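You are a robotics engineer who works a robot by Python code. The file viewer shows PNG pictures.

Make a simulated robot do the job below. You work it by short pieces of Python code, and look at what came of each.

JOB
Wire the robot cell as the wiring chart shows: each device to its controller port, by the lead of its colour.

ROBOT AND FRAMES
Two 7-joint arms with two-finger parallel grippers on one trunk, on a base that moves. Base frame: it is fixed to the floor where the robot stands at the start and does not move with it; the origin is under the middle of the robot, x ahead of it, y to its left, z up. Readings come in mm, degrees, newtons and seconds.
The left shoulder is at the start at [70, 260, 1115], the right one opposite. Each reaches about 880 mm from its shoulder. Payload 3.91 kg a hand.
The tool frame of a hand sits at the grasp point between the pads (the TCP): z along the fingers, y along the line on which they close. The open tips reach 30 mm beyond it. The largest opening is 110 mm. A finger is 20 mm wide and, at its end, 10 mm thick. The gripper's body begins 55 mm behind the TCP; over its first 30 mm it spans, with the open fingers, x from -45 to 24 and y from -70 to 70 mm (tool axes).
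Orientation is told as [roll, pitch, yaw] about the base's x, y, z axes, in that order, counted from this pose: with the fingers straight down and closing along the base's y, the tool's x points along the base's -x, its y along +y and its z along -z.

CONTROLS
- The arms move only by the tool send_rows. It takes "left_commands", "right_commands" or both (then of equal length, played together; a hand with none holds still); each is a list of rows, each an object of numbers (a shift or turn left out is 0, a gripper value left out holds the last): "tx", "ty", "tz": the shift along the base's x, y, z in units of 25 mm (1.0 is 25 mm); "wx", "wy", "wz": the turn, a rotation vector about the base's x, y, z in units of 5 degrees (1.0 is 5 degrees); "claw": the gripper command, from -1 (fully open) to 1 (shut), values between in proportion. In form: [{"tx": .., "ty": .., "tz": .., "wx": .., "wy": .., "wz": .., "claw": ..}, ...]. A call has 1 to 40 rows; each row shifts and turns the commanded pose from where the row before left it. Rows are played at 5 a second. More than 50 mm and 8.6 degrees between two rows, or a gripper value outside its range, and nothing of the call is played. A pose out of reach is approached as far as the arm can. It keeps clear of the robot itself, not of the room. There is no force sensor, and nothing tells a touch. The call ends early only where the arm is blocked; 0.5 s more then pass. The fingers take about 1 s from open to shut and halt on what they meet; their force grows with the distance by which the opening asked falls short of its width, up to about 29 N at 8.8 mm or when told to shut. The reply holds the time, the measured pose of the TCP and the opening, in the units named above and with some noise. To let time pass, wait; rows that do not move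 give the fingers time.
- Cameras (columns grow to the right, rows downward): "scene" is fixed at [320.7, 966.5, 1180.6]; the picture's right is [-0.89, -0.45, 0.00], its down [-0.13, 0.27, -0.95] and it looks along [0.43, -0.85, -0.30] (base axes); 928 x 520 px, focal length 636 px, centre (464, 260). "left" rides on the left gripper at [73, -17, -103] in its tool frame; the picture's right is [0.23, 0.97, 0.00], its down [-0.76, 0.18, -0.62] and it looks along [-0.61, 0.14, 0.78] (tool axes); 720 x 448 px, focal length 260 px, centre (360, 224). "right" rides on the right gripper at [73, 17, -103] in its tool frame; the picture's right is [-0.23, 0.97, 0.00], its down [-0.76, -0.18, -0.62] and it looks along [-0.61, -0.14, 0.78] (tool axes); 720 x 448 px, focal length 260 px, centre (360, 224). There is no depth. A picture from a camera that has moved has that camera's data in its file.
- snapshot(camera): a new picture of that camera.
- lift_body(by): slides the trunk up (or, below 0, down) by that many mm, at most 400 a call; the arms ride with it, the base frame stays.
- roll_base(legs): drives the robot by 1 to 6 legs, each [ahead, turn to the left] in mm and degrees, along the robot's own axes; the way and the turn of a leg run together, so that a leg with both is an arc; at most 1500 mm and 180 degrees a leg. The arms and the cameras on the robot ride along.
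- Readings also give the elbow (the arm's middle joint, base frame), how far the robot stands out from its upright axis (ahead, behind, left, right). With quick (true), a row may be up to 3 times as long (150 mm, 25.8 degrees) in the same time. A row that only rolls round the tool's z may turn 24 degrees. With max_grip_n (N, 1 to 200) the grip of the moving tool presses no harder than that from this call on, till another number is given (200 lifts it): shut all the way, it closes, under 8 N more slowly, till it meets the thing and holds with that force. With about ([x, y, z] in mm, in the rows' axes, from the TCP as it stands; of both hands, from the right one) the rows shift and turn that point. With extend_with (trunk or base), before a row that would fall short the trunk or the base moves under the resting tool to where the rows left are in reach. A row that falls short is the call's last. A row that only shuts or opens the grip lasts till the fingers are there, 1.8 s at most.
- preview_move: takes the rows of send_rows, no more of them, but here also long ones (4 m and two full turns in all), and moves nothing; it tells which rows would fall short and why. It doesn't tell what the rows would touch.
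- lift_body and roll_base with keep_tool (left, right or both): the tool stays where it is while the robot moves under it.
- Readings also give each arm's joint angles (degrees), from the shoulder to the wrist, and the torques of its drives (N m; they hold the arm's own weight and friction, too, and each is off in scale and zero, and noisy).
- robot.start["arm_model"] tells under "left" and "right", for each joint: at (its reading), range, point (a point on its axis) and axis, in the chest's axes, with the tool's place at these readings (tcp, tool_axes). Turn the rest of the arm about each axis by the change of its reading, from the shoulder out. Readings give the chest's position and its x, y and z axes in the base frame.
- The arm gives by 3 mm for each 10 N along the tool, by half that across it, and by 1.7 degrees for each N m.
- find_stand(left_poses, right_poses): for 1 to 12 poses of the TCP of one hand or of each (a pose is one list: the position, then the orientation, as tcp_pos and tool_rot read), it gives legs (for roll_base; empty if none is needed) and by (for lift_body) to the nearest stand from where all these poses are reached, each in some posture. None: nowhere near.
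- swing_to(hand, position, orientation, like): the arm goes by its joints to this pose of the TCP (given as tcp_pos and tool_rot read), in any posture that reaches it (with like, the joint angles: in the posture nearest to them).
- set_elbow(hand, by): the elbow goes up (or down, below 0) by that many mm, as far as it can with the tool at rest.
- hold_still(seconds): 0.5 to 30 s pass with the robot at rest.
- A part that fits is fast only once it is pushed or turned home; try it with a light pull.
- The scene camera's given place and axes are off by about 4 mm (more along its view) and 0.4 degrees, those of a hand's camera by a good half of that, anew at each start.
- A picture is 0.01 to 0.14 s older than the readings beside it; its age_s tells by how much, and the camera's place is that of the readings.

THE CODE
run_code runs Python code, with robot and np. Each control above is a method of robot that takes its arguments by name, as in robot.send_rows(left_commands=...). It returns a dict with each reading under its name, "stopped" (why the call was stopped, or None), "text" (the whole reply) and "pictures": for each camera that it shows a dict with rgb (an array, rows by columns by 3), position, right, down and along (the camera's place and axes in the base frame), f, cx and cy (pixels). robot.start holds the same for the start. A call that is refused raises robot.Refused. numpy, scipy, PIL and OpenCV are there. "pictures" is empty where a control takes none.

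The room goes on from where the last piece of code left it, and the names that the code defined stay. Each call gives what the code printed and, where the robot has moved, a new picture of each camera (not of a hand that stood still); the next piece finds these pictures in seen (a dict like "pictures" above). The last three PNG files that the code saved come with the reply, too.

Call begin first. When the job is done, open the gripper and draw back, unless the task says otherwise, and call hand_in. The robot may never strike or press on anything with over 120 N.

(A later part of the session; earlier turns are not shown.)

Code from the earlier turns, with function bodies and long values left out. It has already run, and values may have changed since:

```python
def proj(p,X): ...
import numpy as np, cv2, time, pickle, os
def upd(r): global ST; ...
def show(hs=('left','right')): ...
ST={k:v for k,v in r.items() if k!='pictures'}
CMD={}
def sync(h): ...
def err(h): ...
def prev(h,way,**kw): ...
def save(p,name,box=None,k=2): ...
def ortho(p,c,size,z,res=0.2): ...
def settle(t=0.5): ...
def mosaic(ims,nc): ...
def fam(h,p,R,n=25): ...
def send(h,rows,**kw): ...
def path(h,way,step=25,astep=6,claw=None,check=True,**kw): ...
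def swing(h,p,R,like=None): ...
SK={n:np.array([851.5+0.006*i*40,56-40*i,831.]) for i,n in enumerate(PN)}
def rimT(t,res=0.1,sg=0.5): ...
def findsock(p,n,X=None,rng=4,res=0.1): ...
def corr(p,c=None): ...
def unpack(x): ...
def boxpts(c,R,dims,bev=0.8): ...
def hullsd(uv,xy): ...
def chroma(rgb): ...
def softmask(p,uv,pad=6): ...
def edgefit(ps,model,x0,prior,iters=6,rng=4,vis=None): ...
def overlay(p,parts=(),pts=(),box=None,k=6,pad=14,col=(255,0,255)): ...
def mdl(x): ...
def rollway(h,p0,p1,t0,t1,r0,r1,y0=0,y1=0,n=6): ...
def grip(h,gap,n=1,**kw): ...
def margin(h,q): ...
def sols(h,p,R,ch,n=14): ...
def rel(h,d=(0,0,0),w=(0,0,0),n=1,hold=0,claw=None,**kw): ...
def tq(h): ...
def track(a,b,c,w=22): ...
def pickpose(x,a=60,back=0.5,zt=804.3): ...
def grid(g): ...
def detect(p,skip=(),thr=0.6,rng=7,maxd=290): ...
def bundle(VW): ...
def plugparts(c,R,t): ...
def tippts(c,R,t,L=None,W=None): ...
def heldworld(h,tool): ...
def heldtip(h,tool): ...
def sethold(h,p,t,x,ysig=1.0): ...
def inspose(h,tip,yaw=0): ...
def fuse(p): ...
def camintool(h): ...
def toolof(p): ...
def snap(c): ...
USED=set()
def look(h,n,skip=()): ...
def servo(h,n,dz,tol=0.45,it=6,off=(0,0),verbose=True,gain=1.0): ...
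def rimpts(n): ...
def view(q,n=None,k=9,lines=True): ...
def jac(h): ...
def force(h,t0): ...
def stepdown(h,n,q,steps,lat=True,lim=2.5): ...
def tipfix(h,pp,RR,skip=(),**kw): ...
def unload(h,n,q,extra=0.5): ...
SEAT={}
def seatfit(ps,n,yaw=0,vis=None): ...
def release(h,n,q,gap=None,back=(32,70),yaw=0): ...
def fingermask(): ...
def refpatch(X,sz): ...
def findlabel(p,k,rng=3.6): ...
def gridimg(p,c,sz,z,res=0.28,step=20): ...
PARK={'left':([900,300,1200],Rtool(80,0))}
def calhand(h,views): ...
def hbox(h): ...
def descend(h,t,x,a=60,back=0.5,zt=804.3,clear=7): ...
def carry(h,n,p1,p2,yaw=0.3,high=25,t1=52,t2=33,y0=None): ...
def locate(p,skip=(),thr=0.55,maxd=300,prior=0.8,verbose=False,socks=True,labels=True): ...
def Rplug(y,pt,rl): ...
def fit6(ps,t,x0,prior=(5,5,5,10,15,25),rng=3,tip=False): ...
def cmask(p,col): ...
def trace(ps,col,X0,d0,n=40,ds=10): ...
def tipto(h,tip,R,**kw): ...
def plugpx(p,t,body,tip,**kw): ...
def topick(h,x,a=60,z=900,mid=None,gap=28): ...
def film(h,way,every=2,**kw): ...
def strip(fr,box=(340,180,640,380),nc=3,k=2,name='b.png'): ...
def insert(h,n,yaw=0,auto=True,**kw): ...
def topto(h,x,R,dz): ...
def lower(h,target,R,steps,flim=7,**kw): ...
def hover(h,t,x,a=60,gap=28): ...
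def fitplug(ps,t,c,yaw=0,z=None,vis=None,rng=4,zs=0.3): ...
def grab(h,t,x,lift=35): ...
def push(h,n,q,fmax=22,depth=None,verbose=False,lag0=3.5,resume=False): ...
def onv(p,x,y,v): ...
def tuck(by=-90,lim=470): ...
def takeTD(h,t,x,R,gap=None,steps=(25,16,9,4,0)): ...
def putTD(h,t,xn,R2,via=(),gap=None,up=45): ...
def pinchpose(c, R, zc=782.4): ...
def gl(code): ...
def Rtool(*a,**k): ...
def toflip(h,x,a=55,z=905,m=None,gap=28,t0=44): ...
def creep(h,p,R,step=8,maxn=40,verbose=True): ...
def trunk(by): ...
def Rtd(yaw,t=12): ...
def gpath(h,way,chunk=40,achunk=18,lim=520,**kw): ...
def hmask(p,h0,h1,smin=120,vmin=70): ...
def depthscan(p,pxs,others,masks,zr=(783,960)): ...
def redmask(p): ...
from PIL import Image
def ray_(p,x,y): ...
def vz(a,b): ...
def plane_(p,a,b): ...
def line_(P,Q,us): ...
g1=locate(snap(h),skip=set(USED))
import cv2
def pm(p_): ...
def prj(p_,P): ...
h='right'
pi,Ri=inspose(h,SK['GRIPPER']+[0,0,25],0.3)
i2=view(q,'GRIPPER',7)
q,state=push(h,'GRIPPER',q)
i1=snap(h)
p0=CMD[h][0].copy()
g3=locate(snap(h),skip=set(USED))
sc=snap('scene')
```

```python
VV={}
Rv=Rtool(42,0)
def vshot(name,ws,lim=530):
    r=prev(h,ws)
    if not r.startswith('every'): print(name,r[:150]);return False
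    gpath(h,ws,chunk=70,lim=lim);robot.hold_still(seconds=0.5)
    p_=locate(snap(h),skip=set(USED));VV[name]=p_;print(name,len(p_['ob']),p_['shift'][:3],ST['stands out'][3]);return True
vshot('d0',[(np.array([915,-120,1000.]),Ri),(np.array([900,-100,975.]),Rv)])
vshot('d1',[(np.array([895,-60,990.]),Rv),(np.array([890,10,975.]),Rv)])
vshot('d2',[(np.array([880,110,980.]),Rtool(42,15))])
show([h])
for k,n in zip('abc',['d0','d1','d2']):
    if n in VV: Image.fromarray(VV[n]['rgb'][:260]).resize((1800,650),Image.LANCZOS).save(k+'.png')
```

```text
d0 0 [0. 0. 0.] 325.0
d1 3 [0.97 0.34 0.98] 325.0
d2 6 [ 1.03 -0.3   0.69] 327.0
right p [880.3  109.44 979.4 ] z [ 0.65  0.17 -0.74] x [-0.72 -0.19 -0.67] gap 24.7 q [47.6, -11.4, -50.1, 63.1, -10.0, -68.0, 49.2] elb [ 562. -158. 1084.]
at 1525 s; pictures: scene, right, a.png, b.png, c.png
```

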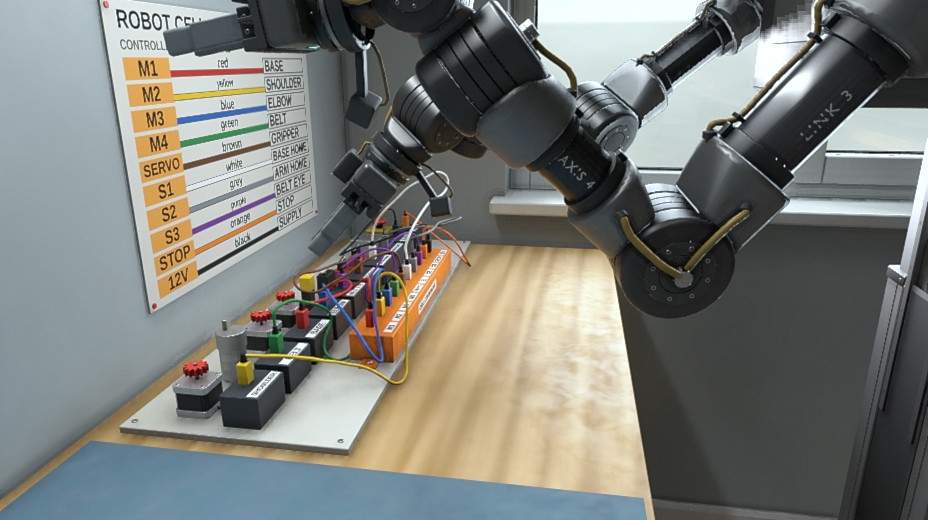

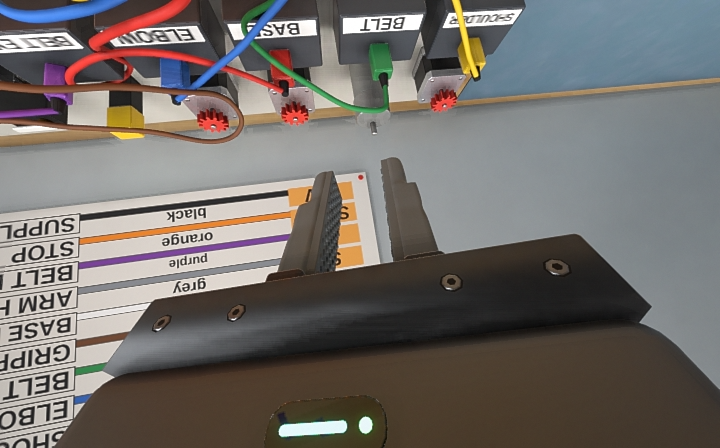

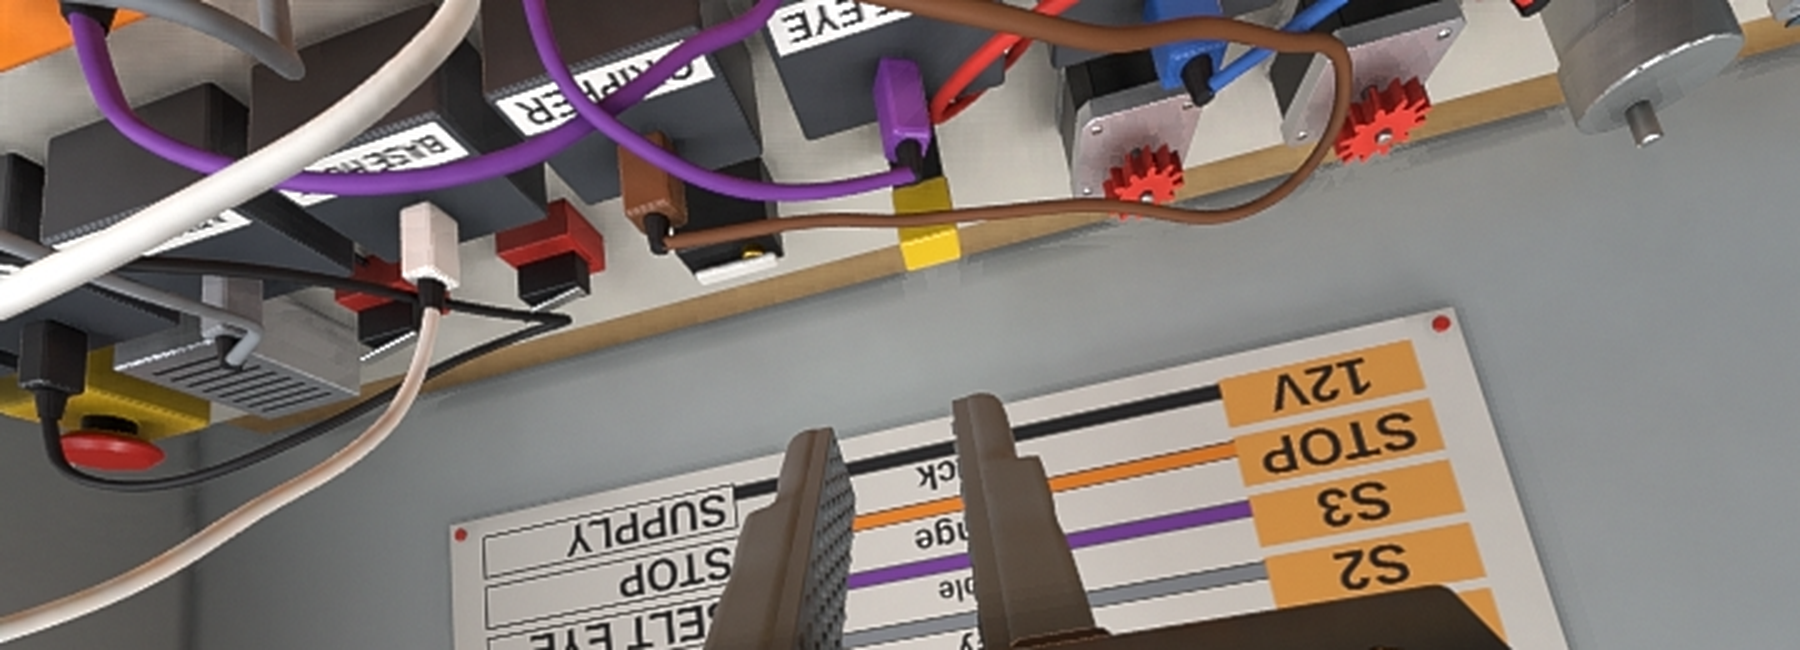

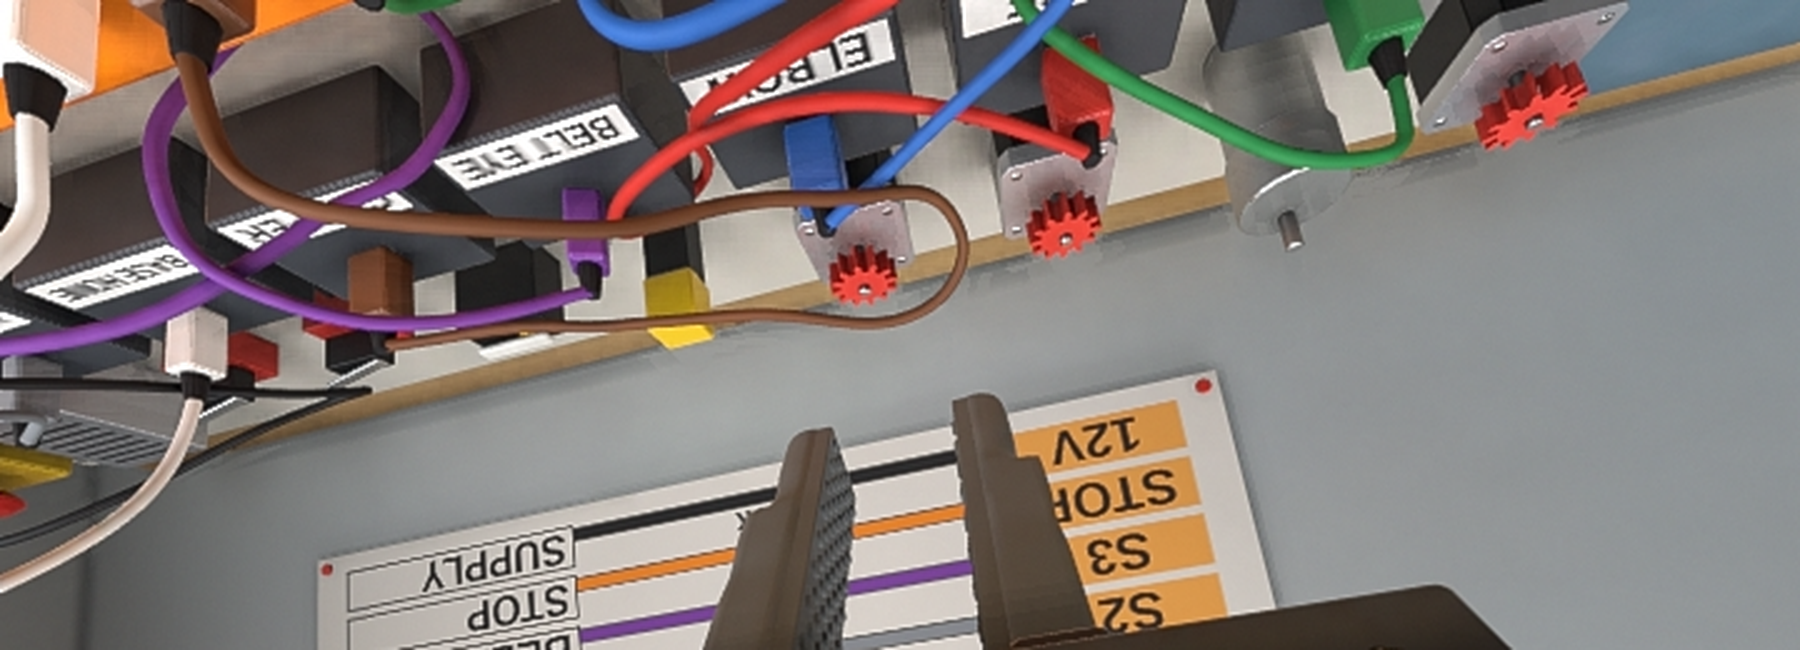

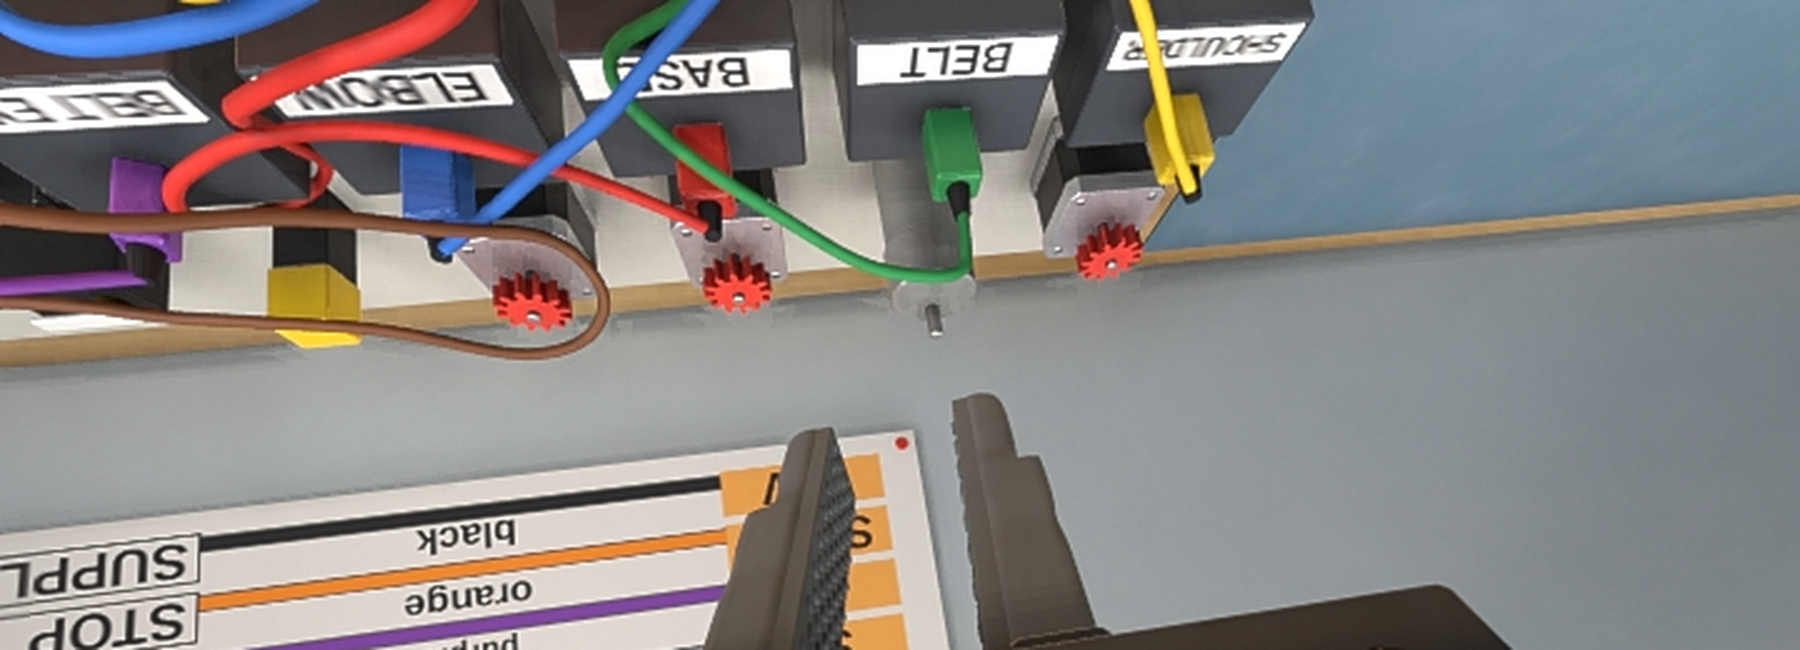

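```python
Rv=Rtool(38,0)
vshot('p0',[(np.array([800,60,1000.]),Rtool(40,8)),(np.array([735,20,960.]),Rv),(np.array([735,-10,885.]),Rv)])
vshot('p1',[(np.array([745,-130,880.]),Rv)])
vshot('p2',[(np.array([700,-170,880.]),Rv),(np.array([700,-260,875.]),Rv)])
show([h])
for k,n in zip('abc',['p0','p1','p2']):
    if n in VV: Image.fromarray(VV[n]['rgb'][40:280]).resize((1800,600),Image.LANCZOS).save(k+'.png')
```

```text
p0 4 [ 0.85 -0.58  0.48] 363.0
p1 10 [ 0.06 -0.42  1.01] 452.0
p2 0 [0. 0. 0.] 494.0
right p [ 700.77 -261.71  874.  ] z [ 0.61 -0.   -0.79] x [-0.79  0.   -0.61] gap 24.7 q [3.5, 26.2, -18.6, 114.6, -29.7, -71.1, 59.0] elb [ 325. -420.  982.]
at 1537 s; pictures: scene, right, a.png, b.png, c.png
```

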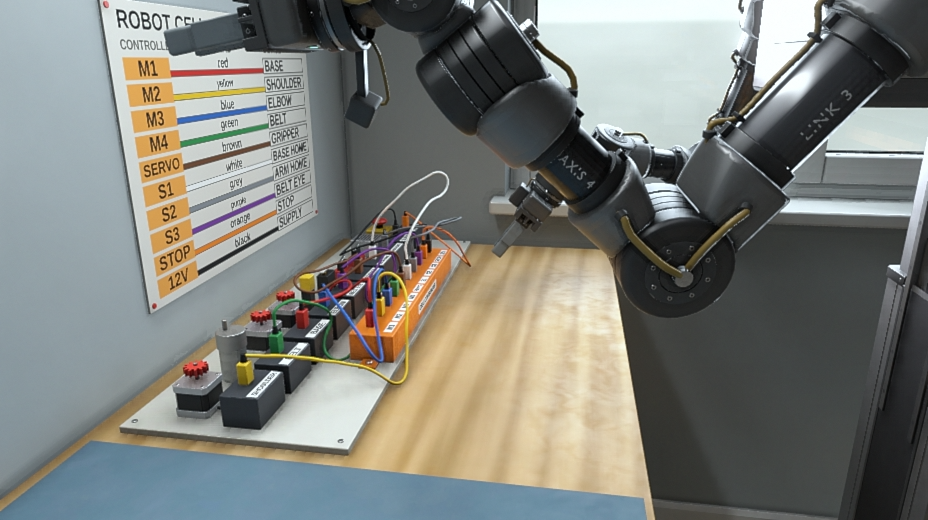

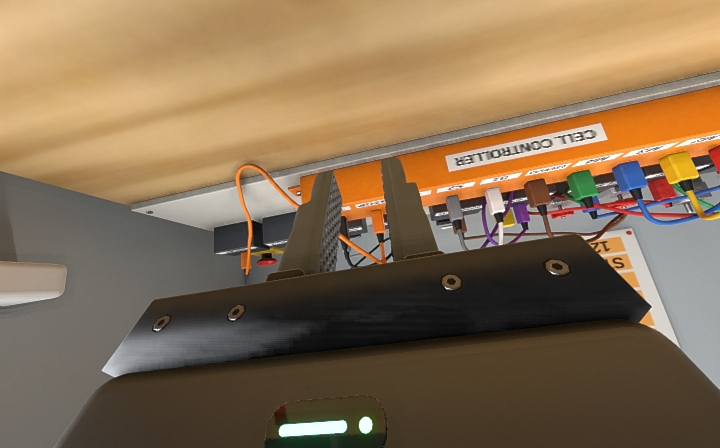

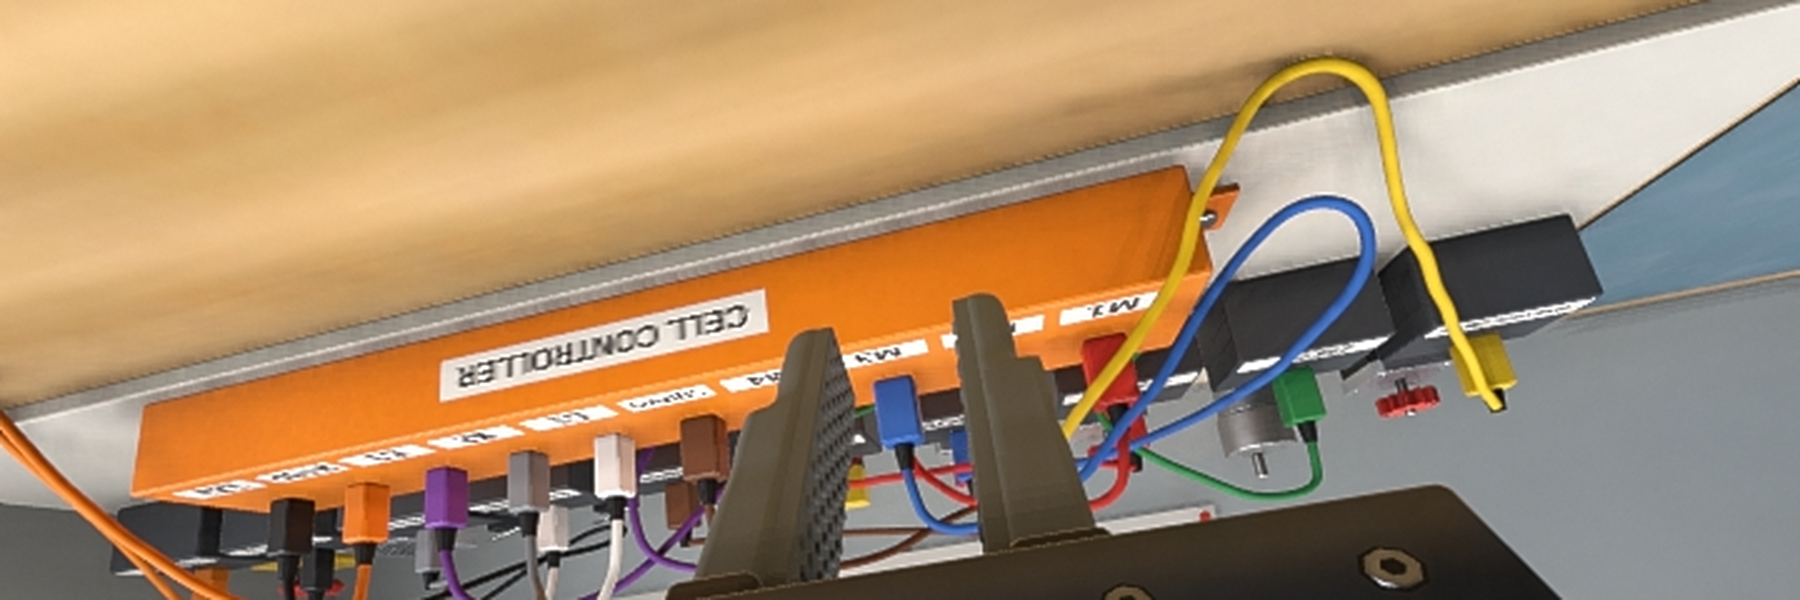

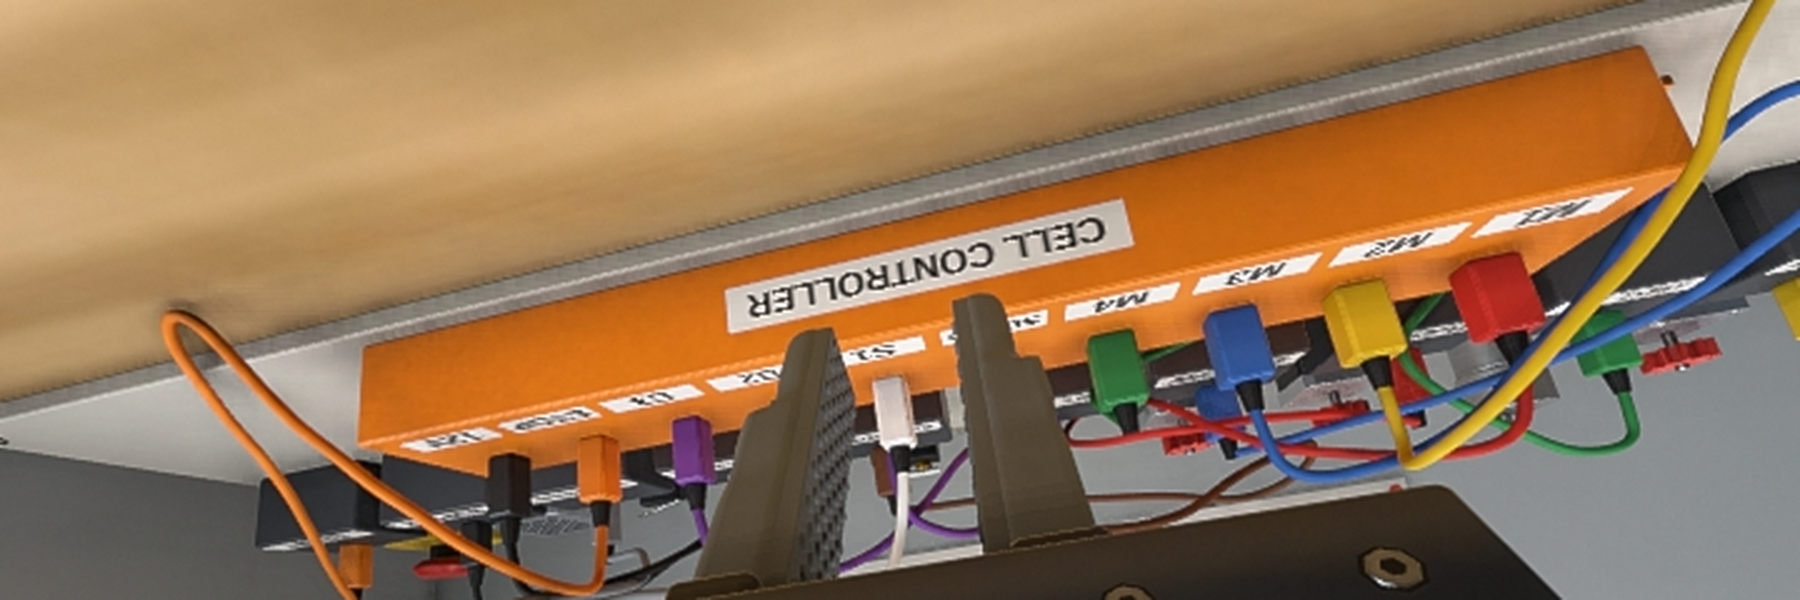

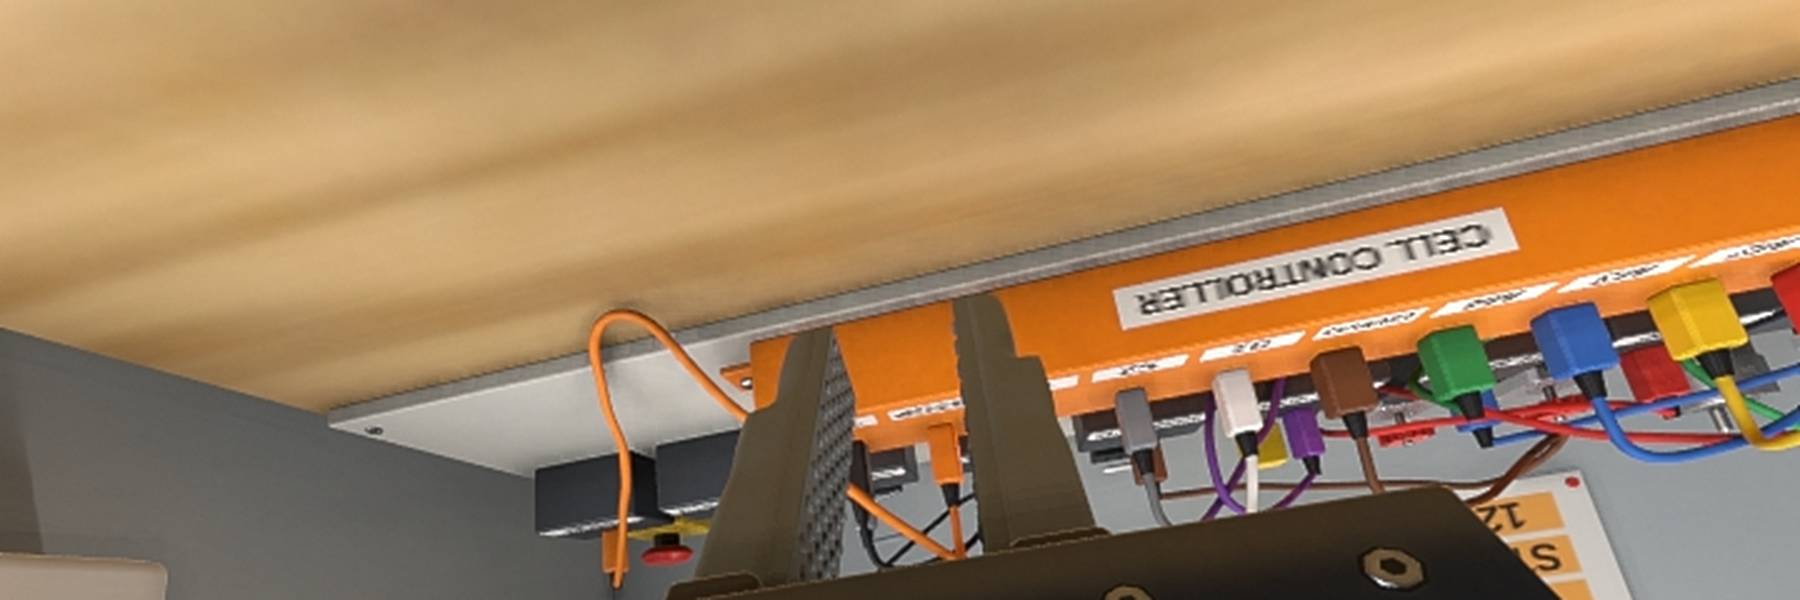

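```python
use={'M1':['p1'],'M2':['p1','p2'],'M3':['p0','p1','p2'],'M4':['p1','p2'],'SERVO':['p0','p2'],'S1':['p0','p1','p2'],'S2':['p0','p2'],'S3':['p0','p1'],'STOP':['p0','p1'],'12V':['p0','p1'],
'SHOULDER':['d2'],'BELT':['d2'],'BASE':['d2','d1'],'ELBOW':['d1','d2'],'BELTEYE':['d1','d2'],'GRIPPER':['d1'],'BASEHOME':['d1']}
ims=[]
for n,vs in use.items():
    out=[]
    for v_ in vs:
        try:
            r_=seatfit([VV[v_]],n);out.append(np.round(r_[0],2).tolist()+[round(float(r_[1]),2)])
        except Exception as e: out.append(str(e)[:40])
    print(n,out)
print({k:(np.round(v,2) if not isinstance(v,tuple) else np.round(v[0],2)) for k,v in SEAT.items()})
tuck(-90,470);show([h]);print(ST['stands out'])
```

```text
M1 [[0.15, -0.02, -0.3, 0.15]]
M2 [[0.88, -0.02, -0.31, 0.21], [0.27, -0.03, 0.15, 0.15]]
M3 [[0.1, -0.22, -0.11, 0.19], [0.16, 0.14, 0.12, 0.1], [0.38, -0.01, 0.6, 0.12]]
M4 [[0.2, 0.15, -0.26, 0.11], [0.35, 0.01, 0.13, 0.15]]
SERVO [[0.15, 0.03, -0.03, 0.24], [0.29, 0.07, 0.14, 0.17]]
S1 [[0.48, 2.21, -0.11, 0.14], [0.43, 4.44, -0.04, 0.07], [0.5, -0.52, 0.08, 0.18]]
S2 [[0.27, 0.57, -0.13, 0.17], [0.08, 0.91, 0.18, 0.15]]
S3 [[0.41, 0.1, -0.07, 0.15], [0.25, 1.3, 0.09, 0.18]]
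STOP [[0.17, 0.04, -0.38, 0.18], [-0.05, 1.2, -0.02, 0.21]]
12V [[0.34, 16.72, -0.43, 0.2], [0.2, -0.54, -0.27, 0.33]]
SHOULDER [[0.28, 0.03, -0.39, 0.2]]
BELT [[0.1, 0.22, -0.16, 0.14]]
BASE [[0.24, -0.0, -0.35, 0.26], [0.86, 0.04, -0.31, 0.29]]
ELBOW [[-1.57, -0.01, -0.19, 0.35], [-0.01, -0.02, -0.04, 0.37]]
BELTEYE [[0.19, -24.03, -0.29, 0.15], [0.27, -25.02, -0.24, 0.12]]
GRIPPER [[0.32, 0.04, -0.25, 0.11]]
BASEHOME [[0.41, -2.46, -0.5, 0.13]]
{'M4': array([ 0.04,  0.11, -0.42]), 'S3': array([ 0.28,  0.82, -0.02]), 'BELTEYE': array([  0.21, -25.48,   0.01]), '12V': array([ 0.26, -3.82, -0.06]), 'SUPPLY': array([ 0.1 , -7.86, -0.02]), 'S1': array([0.34, 3.51, 0.09]), 'BASEHOME': array([0.28, 3.18, 0.28]), 'STOP': array([0.85, 2.92, 0.26]), 'DSTOP': array([  0.24, -12.32,   0.28]), 'M2': array([ 0.75, -0.36, -0.36]), 'SHOULDER': array([ 0.26, -0.24, -0.5 ]), 'S2': array([0.26, 3.14, 0.15]), 'ARMHOME': array([ 0.35, 10.62,  0.22]), 'M1': array([ 0.13, -0.09, -0.34]), 'BASE': array([ 0.23,  0.04, -0.38]), 'M3': array([0.12, 0.23, 0.15]), 'ELBOW': array([ 0.26, -0.17, -0.05]), 'SERVO': array([ 0.06, -0.15, -0.08]), 'GRIPPER': array([ 0.71,  0.16, -0.03])}
tucked 386.0
right p [ 700.28 -261.25  872.9 ] z [ 0.61 -0.01 -0.79] x [-0.79  0.   -0.61] gap 24.7 q [-2.6, 10.5, -6.0, 115.1, -12.8, -73.3, 23.8] elb [ 289. -327.  945.]
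[724.0, 284.0, 355.0, 386.0]
at 1539 s; pictures: scene
```

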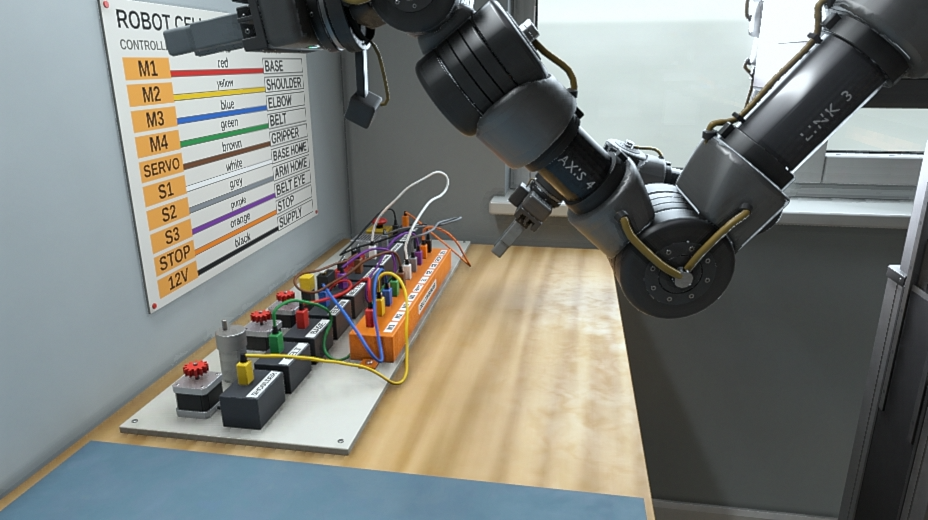

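```python
Rv=Rtool(38,-8)
ws=[(np.array([700,-290,950.]),Rtool(38,0)),(np.array([725,-400,975.]),Rv),(np.array([865,-425,975.]),Rv)]
vshot('d3',ws,lim=525);show([h])
Image.fromarray(VV['d3']['rgb'][:260]).resize((1800,650),Image.LANCZOS).save('a.png')
for n in ['ARMHOME','SUPPLY','DSTOP','BASEHOME']:
    try:
        r_=seatfit([VV['d3']],n);print(n,np.round(r_[0],2),round(float(r_[1]),2))
    except Exception as e: print(n,e)
```

```text
d3 4 [ 0.68 -1.57  0.61] 480.0
right p [ 863.01 -422.89  974.2 ] z [ 0.61 -0.08 -0.79] x [-0.78  0.11 -0.62] gap 24.7 q [31.0, -0.2, 24.0, 90.0, 12.0, -81.7, -29.1] elb [ 498. -271. 1007.]
ARMHOME [0.38 7.83 0.24] 0.11
SUPPLY [ 0.01 -3.45  0.12] 0.17
DSTOP [ -0.04 -13.35   0.08] 0.14
BASEHOME [ 2.45 15.39 -0.16] 0.19
at 1547 s; pictures: scene, right, a.png
```

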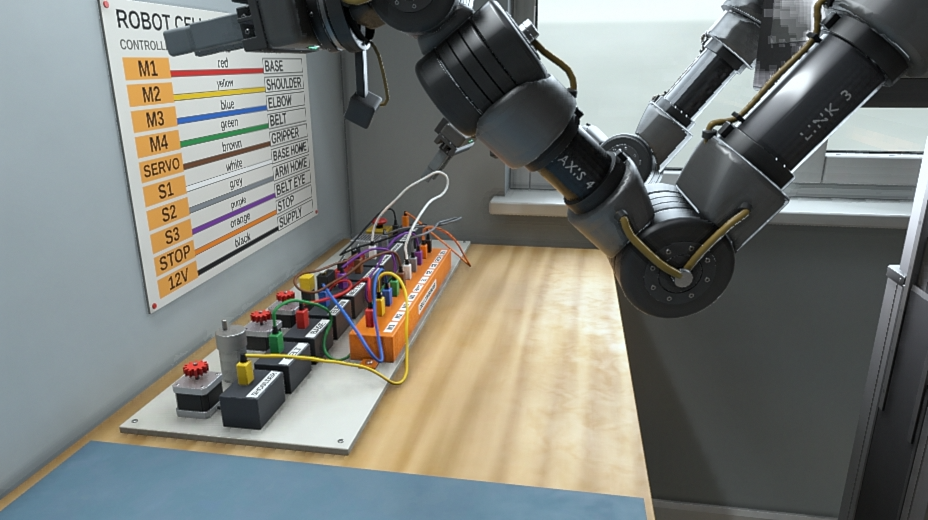

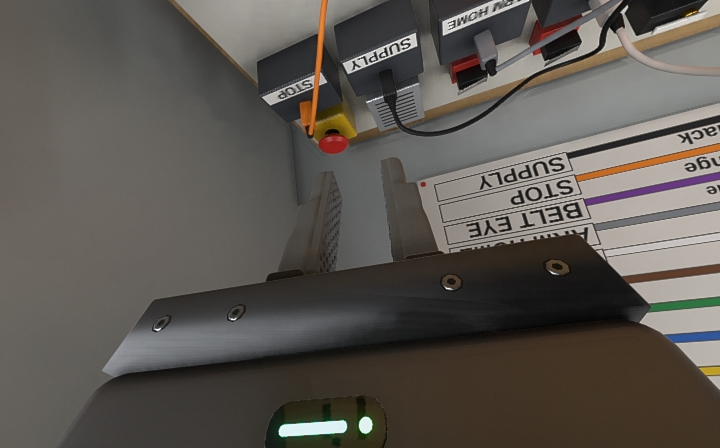

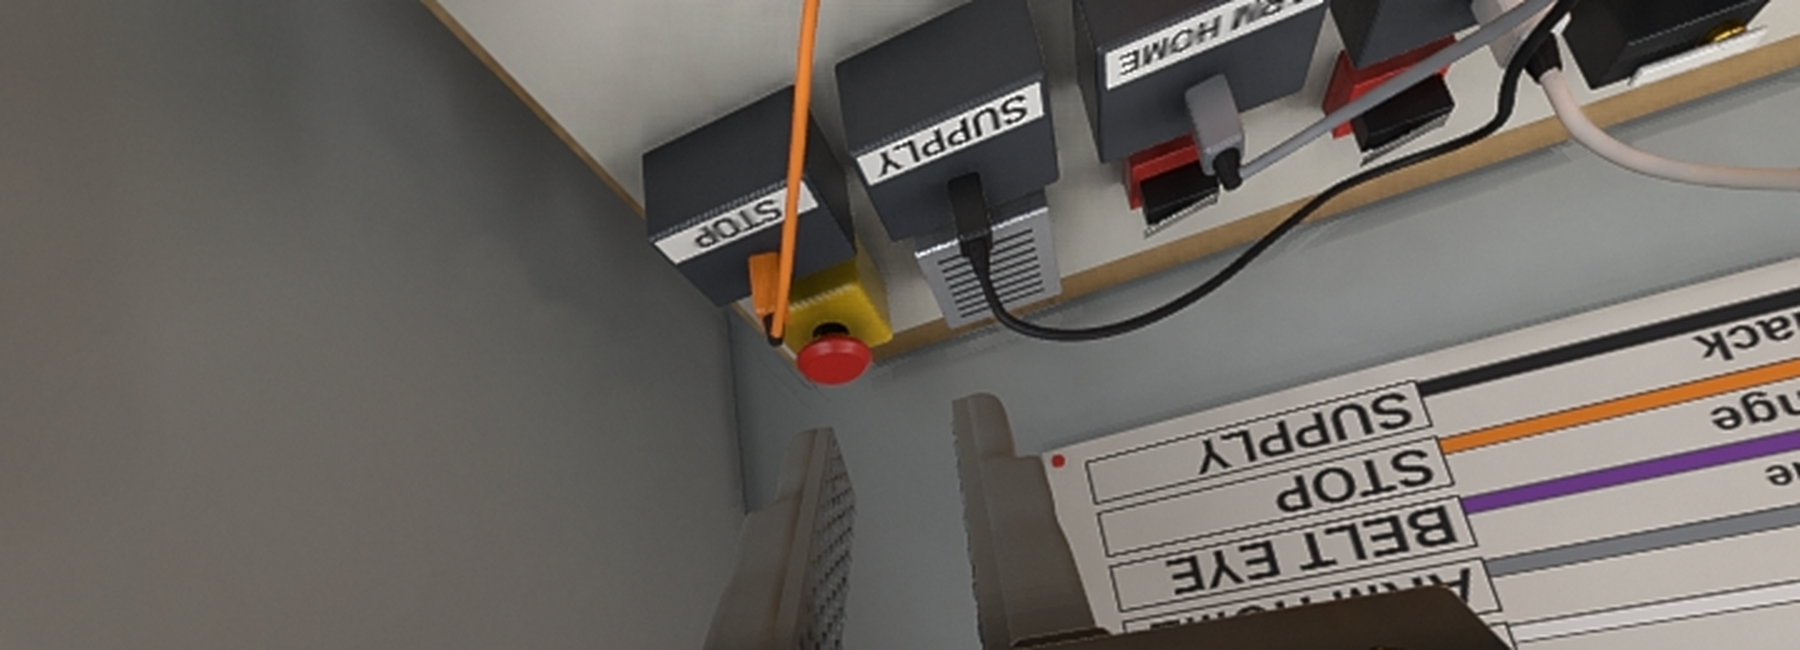

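```python
ims=[]
for nm,p_ in [('g3',g3),('d1',VV['d1']),('g1',g1)]:
    r_=seatfit([p_],'BASEHOME');print(nm,np.round(r_[0],2),round(float(r_[1]),2))
    x_,y_=np.ravel(proj(p_,SK['BASEHOME']+[0,0,10]))[:2];x_=int(x_);y_=int(y_)
    ims.append(np.array(Image.fromarray(p_['rgb'][y_-30:y_+30,x_-30:x_+30]).resize((480,480),Image.LANCZOS)))
r_=seatfit([g3],'GRIPPER');print('GRIPPER g3',np.round(r_[0],2),round(float(r_[1]),2))
save(mosaic(ims,3),'a.png',k=1)
ws=[(np.array([875,-410,1090.]),Rtool(50,-4)),(np.array(PARK['right'][0],float),PARK['right'][1])]
r=prev(h,ws);print(r);assert r.startswith('every')
gpath(h,ws,chunk=50,lim=525);show([h]);print(ST['stands out'])
upd(robot.send_rows(left_commands=[dict(claw=-1.0)],right_commands=[dict(claw=-1.0)]));sync('left');sync('right');show(['left','right']);print(ST['stands out'],ST['robot x, y, heading'])
```

```text
g3 [-0.21  1.26 -0.27] 0.09
d1 [ 0.41 -2.46 -0.5 ] 0.13
g1 [-0.49  1.64 -0.55] 0.13
GRIPPER g3 [ 0.52  0.19 -0.24] 0.19
every row is in reach
right p [ 900.32 -279.24 1199.  ] z [ 0.98 -0.   -0.18] x [-0.18  0.   -0.98] gap 24.7 q [31.7, -6.7, 11.8, 110.8, -8.6, -62.0, -5.1] elb [ 501. -221. 1013.]
[725.0, 284.0, 355.0, 338.0]
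left p [ 898.49  299.07 1200.  ] z [ 0.98 -0.   -0.18] x [-0.18  0.   -0.98] gap 109.7 q [31.9, -2.9, 13.9, 110.7, -18.7, -62.0, 5.0] elb [ 501.  249. 1017.]
right p [ 899.89 -279.63 1197.6 ] z [ 0.98 -0.   -0.18] x [-0.18  0.   -0.98] gap 110.1 q [31.6, -6.7, 11.8, 110.8, -8.7, -61.9, -5.0] elb [ 502. -220. 1015.]
[725.0, 284.0, 369.0, 352.0] [198.7, 63.1, 16.8]
at 1555 s; pictures: scene, right, left, a.png
```

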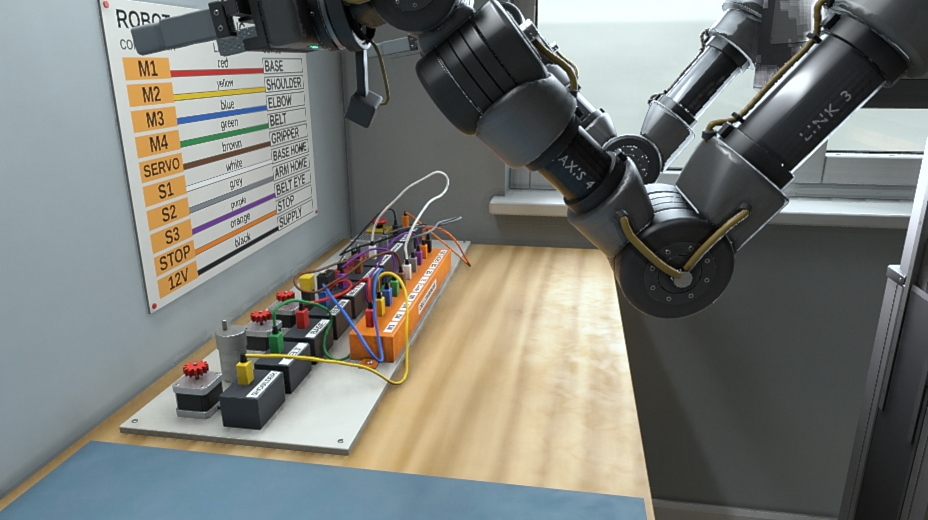

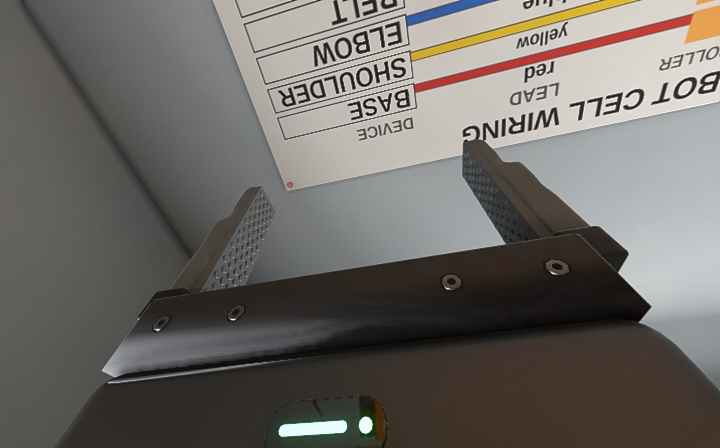

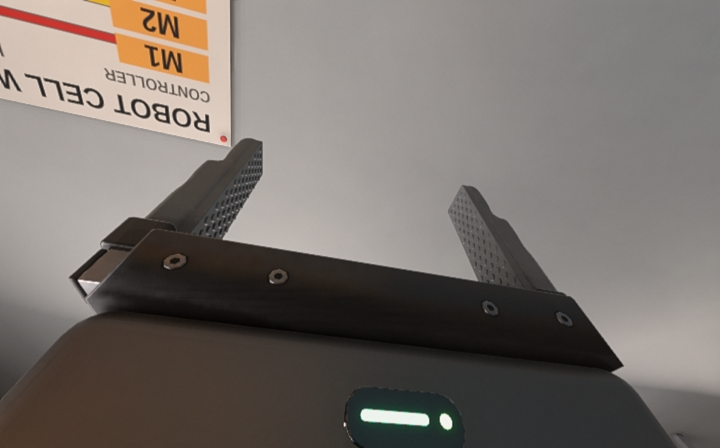

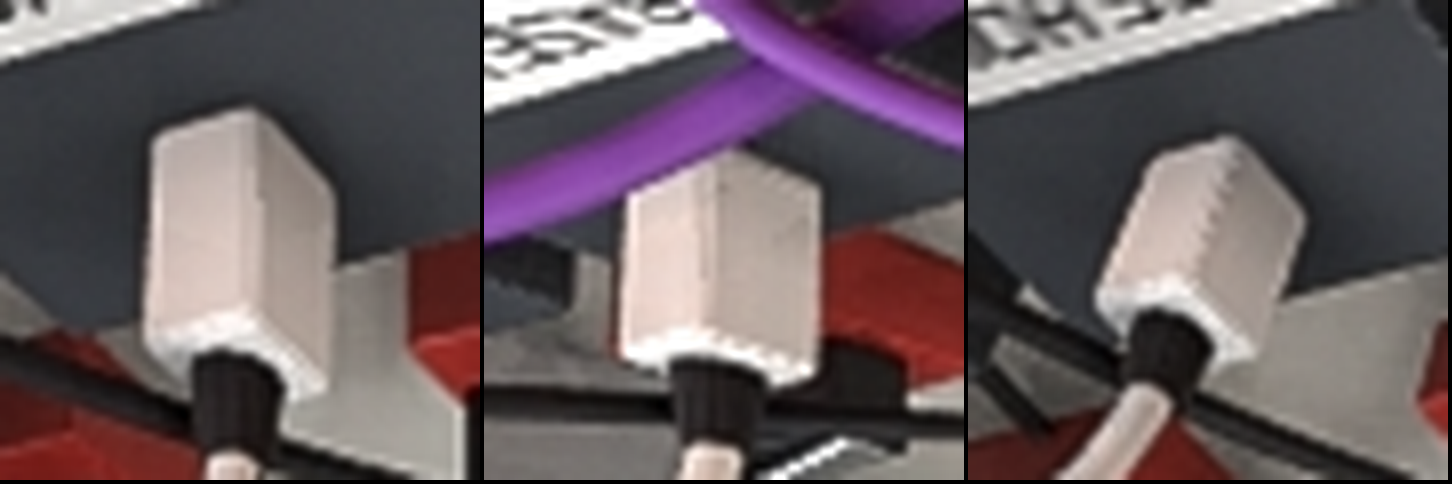

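```python
s0=snap('scene')
r=robot.roll_base(legs=[[-170,0]]);print(r['stopped'],r['robot x, y, heading'])
r=robot.hold_still(seconds=5)
s1=robot.snapshot(camera='scene')['pictures']['scene']
Image.fromarray(s1['rgb'][0:460,80:520]).resize((1320,1380),Image.LANCZOS).save('a.png')
d=np.abs(cv2.GaussianBlur(s0['rgb'][165:450,120:480].astype(float),(0,0),1)-cv2.GaussianBlur(s1['rgb'][165:450,120:480].astype(float),(0,0),1)).max(2)
print('change',d.mean().round(2),d.max().round(1),(d>30).sum())
```

```text
None [36.1, 7.9, 17.1]
change 5.57 55.9 14
at 1562 s; pictures: scene, right, left, a.png
```

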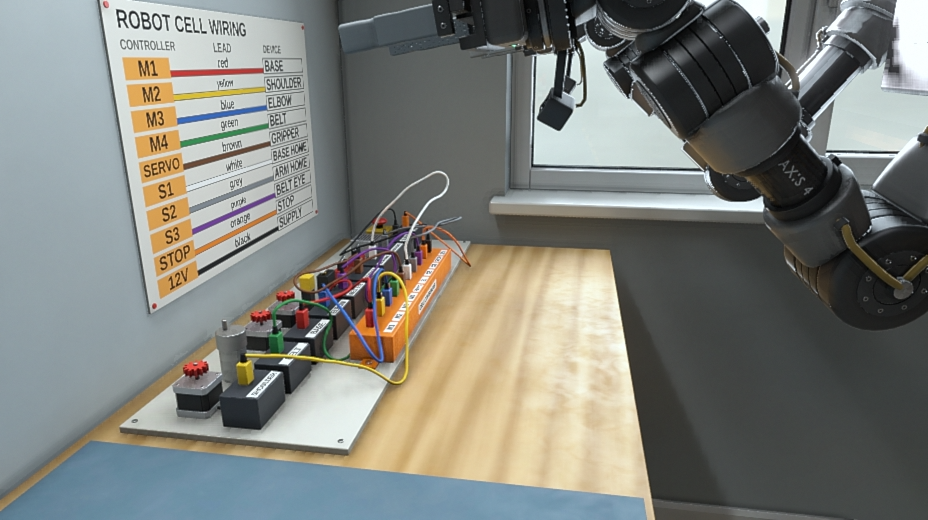

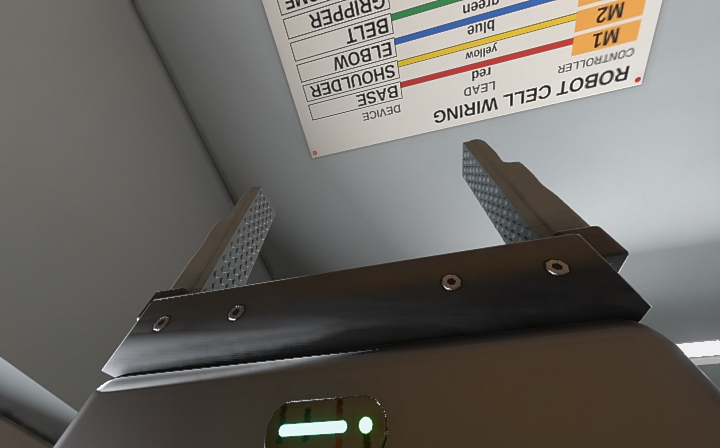

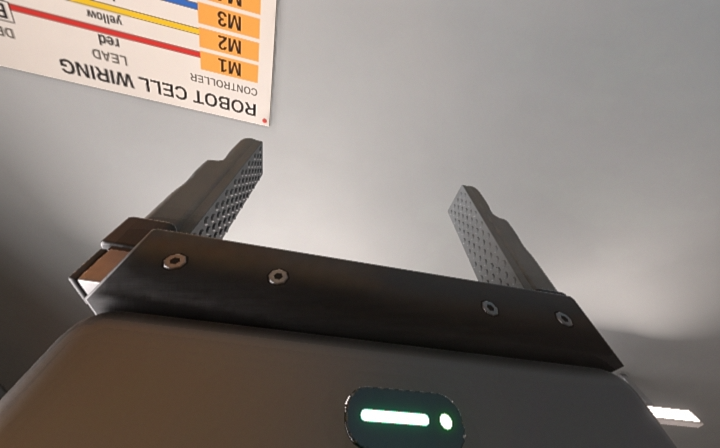

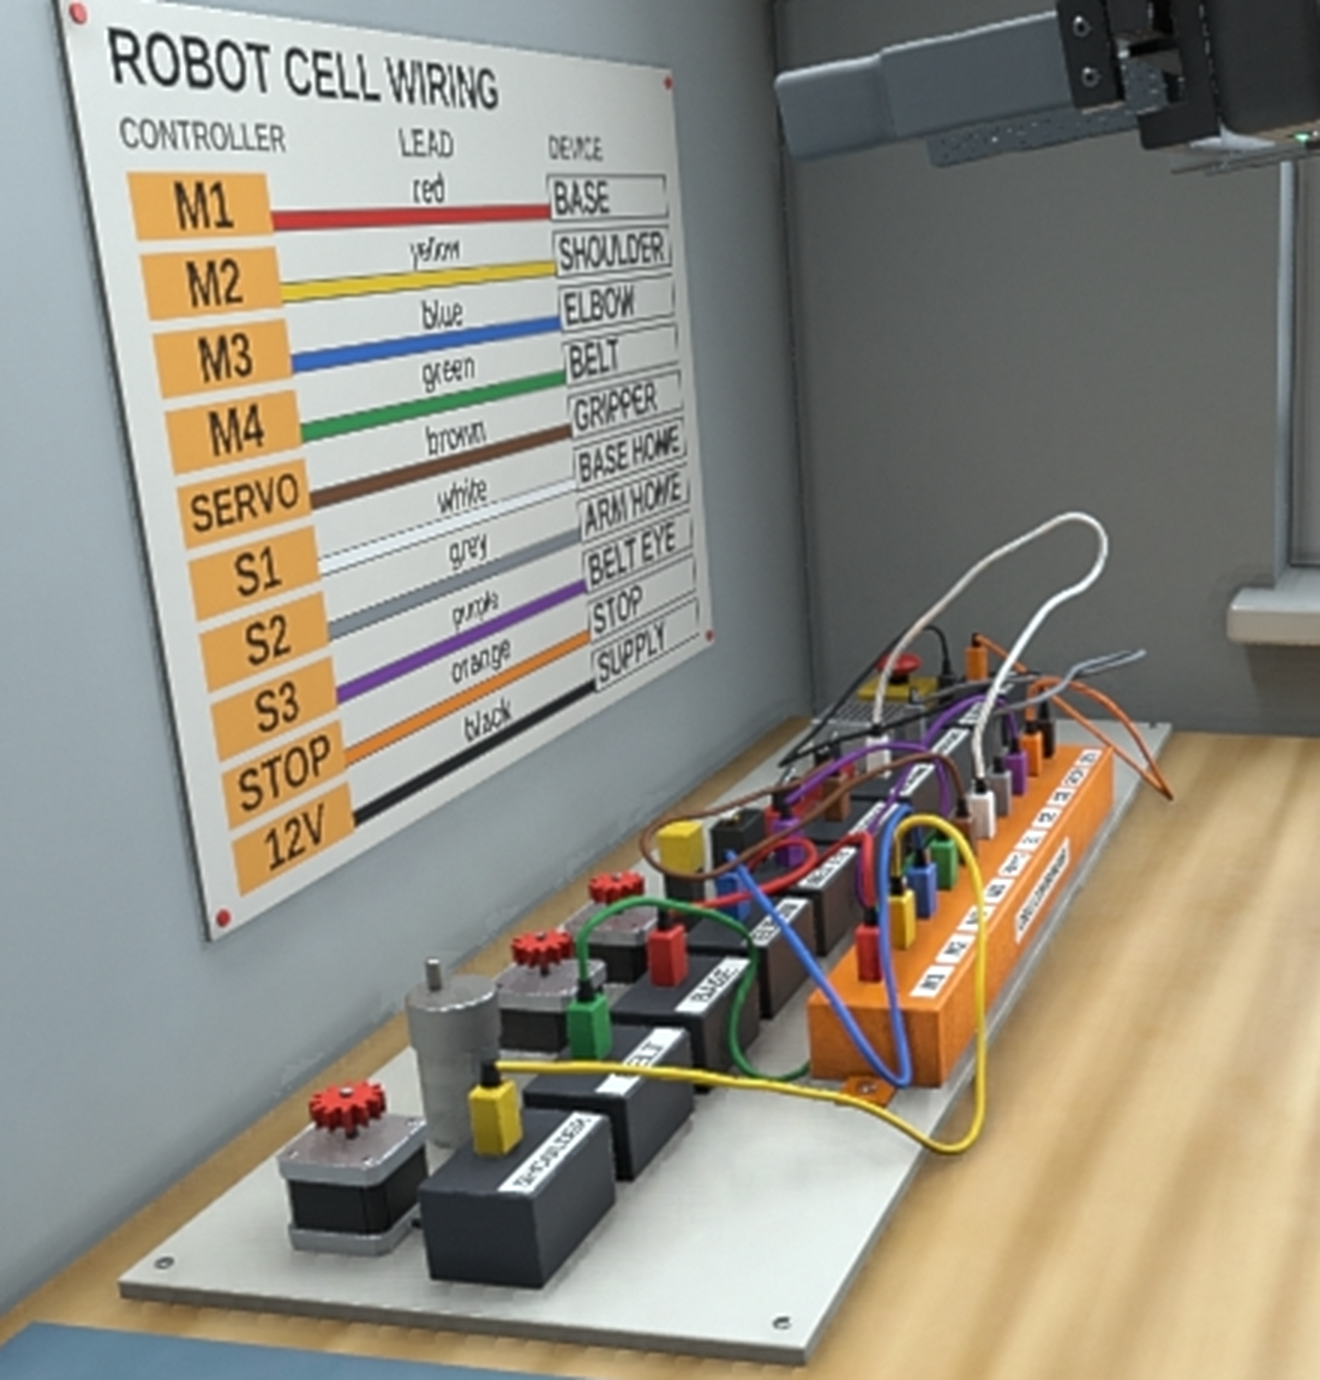

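Request:
hand_in()

```text
Handed in.
```

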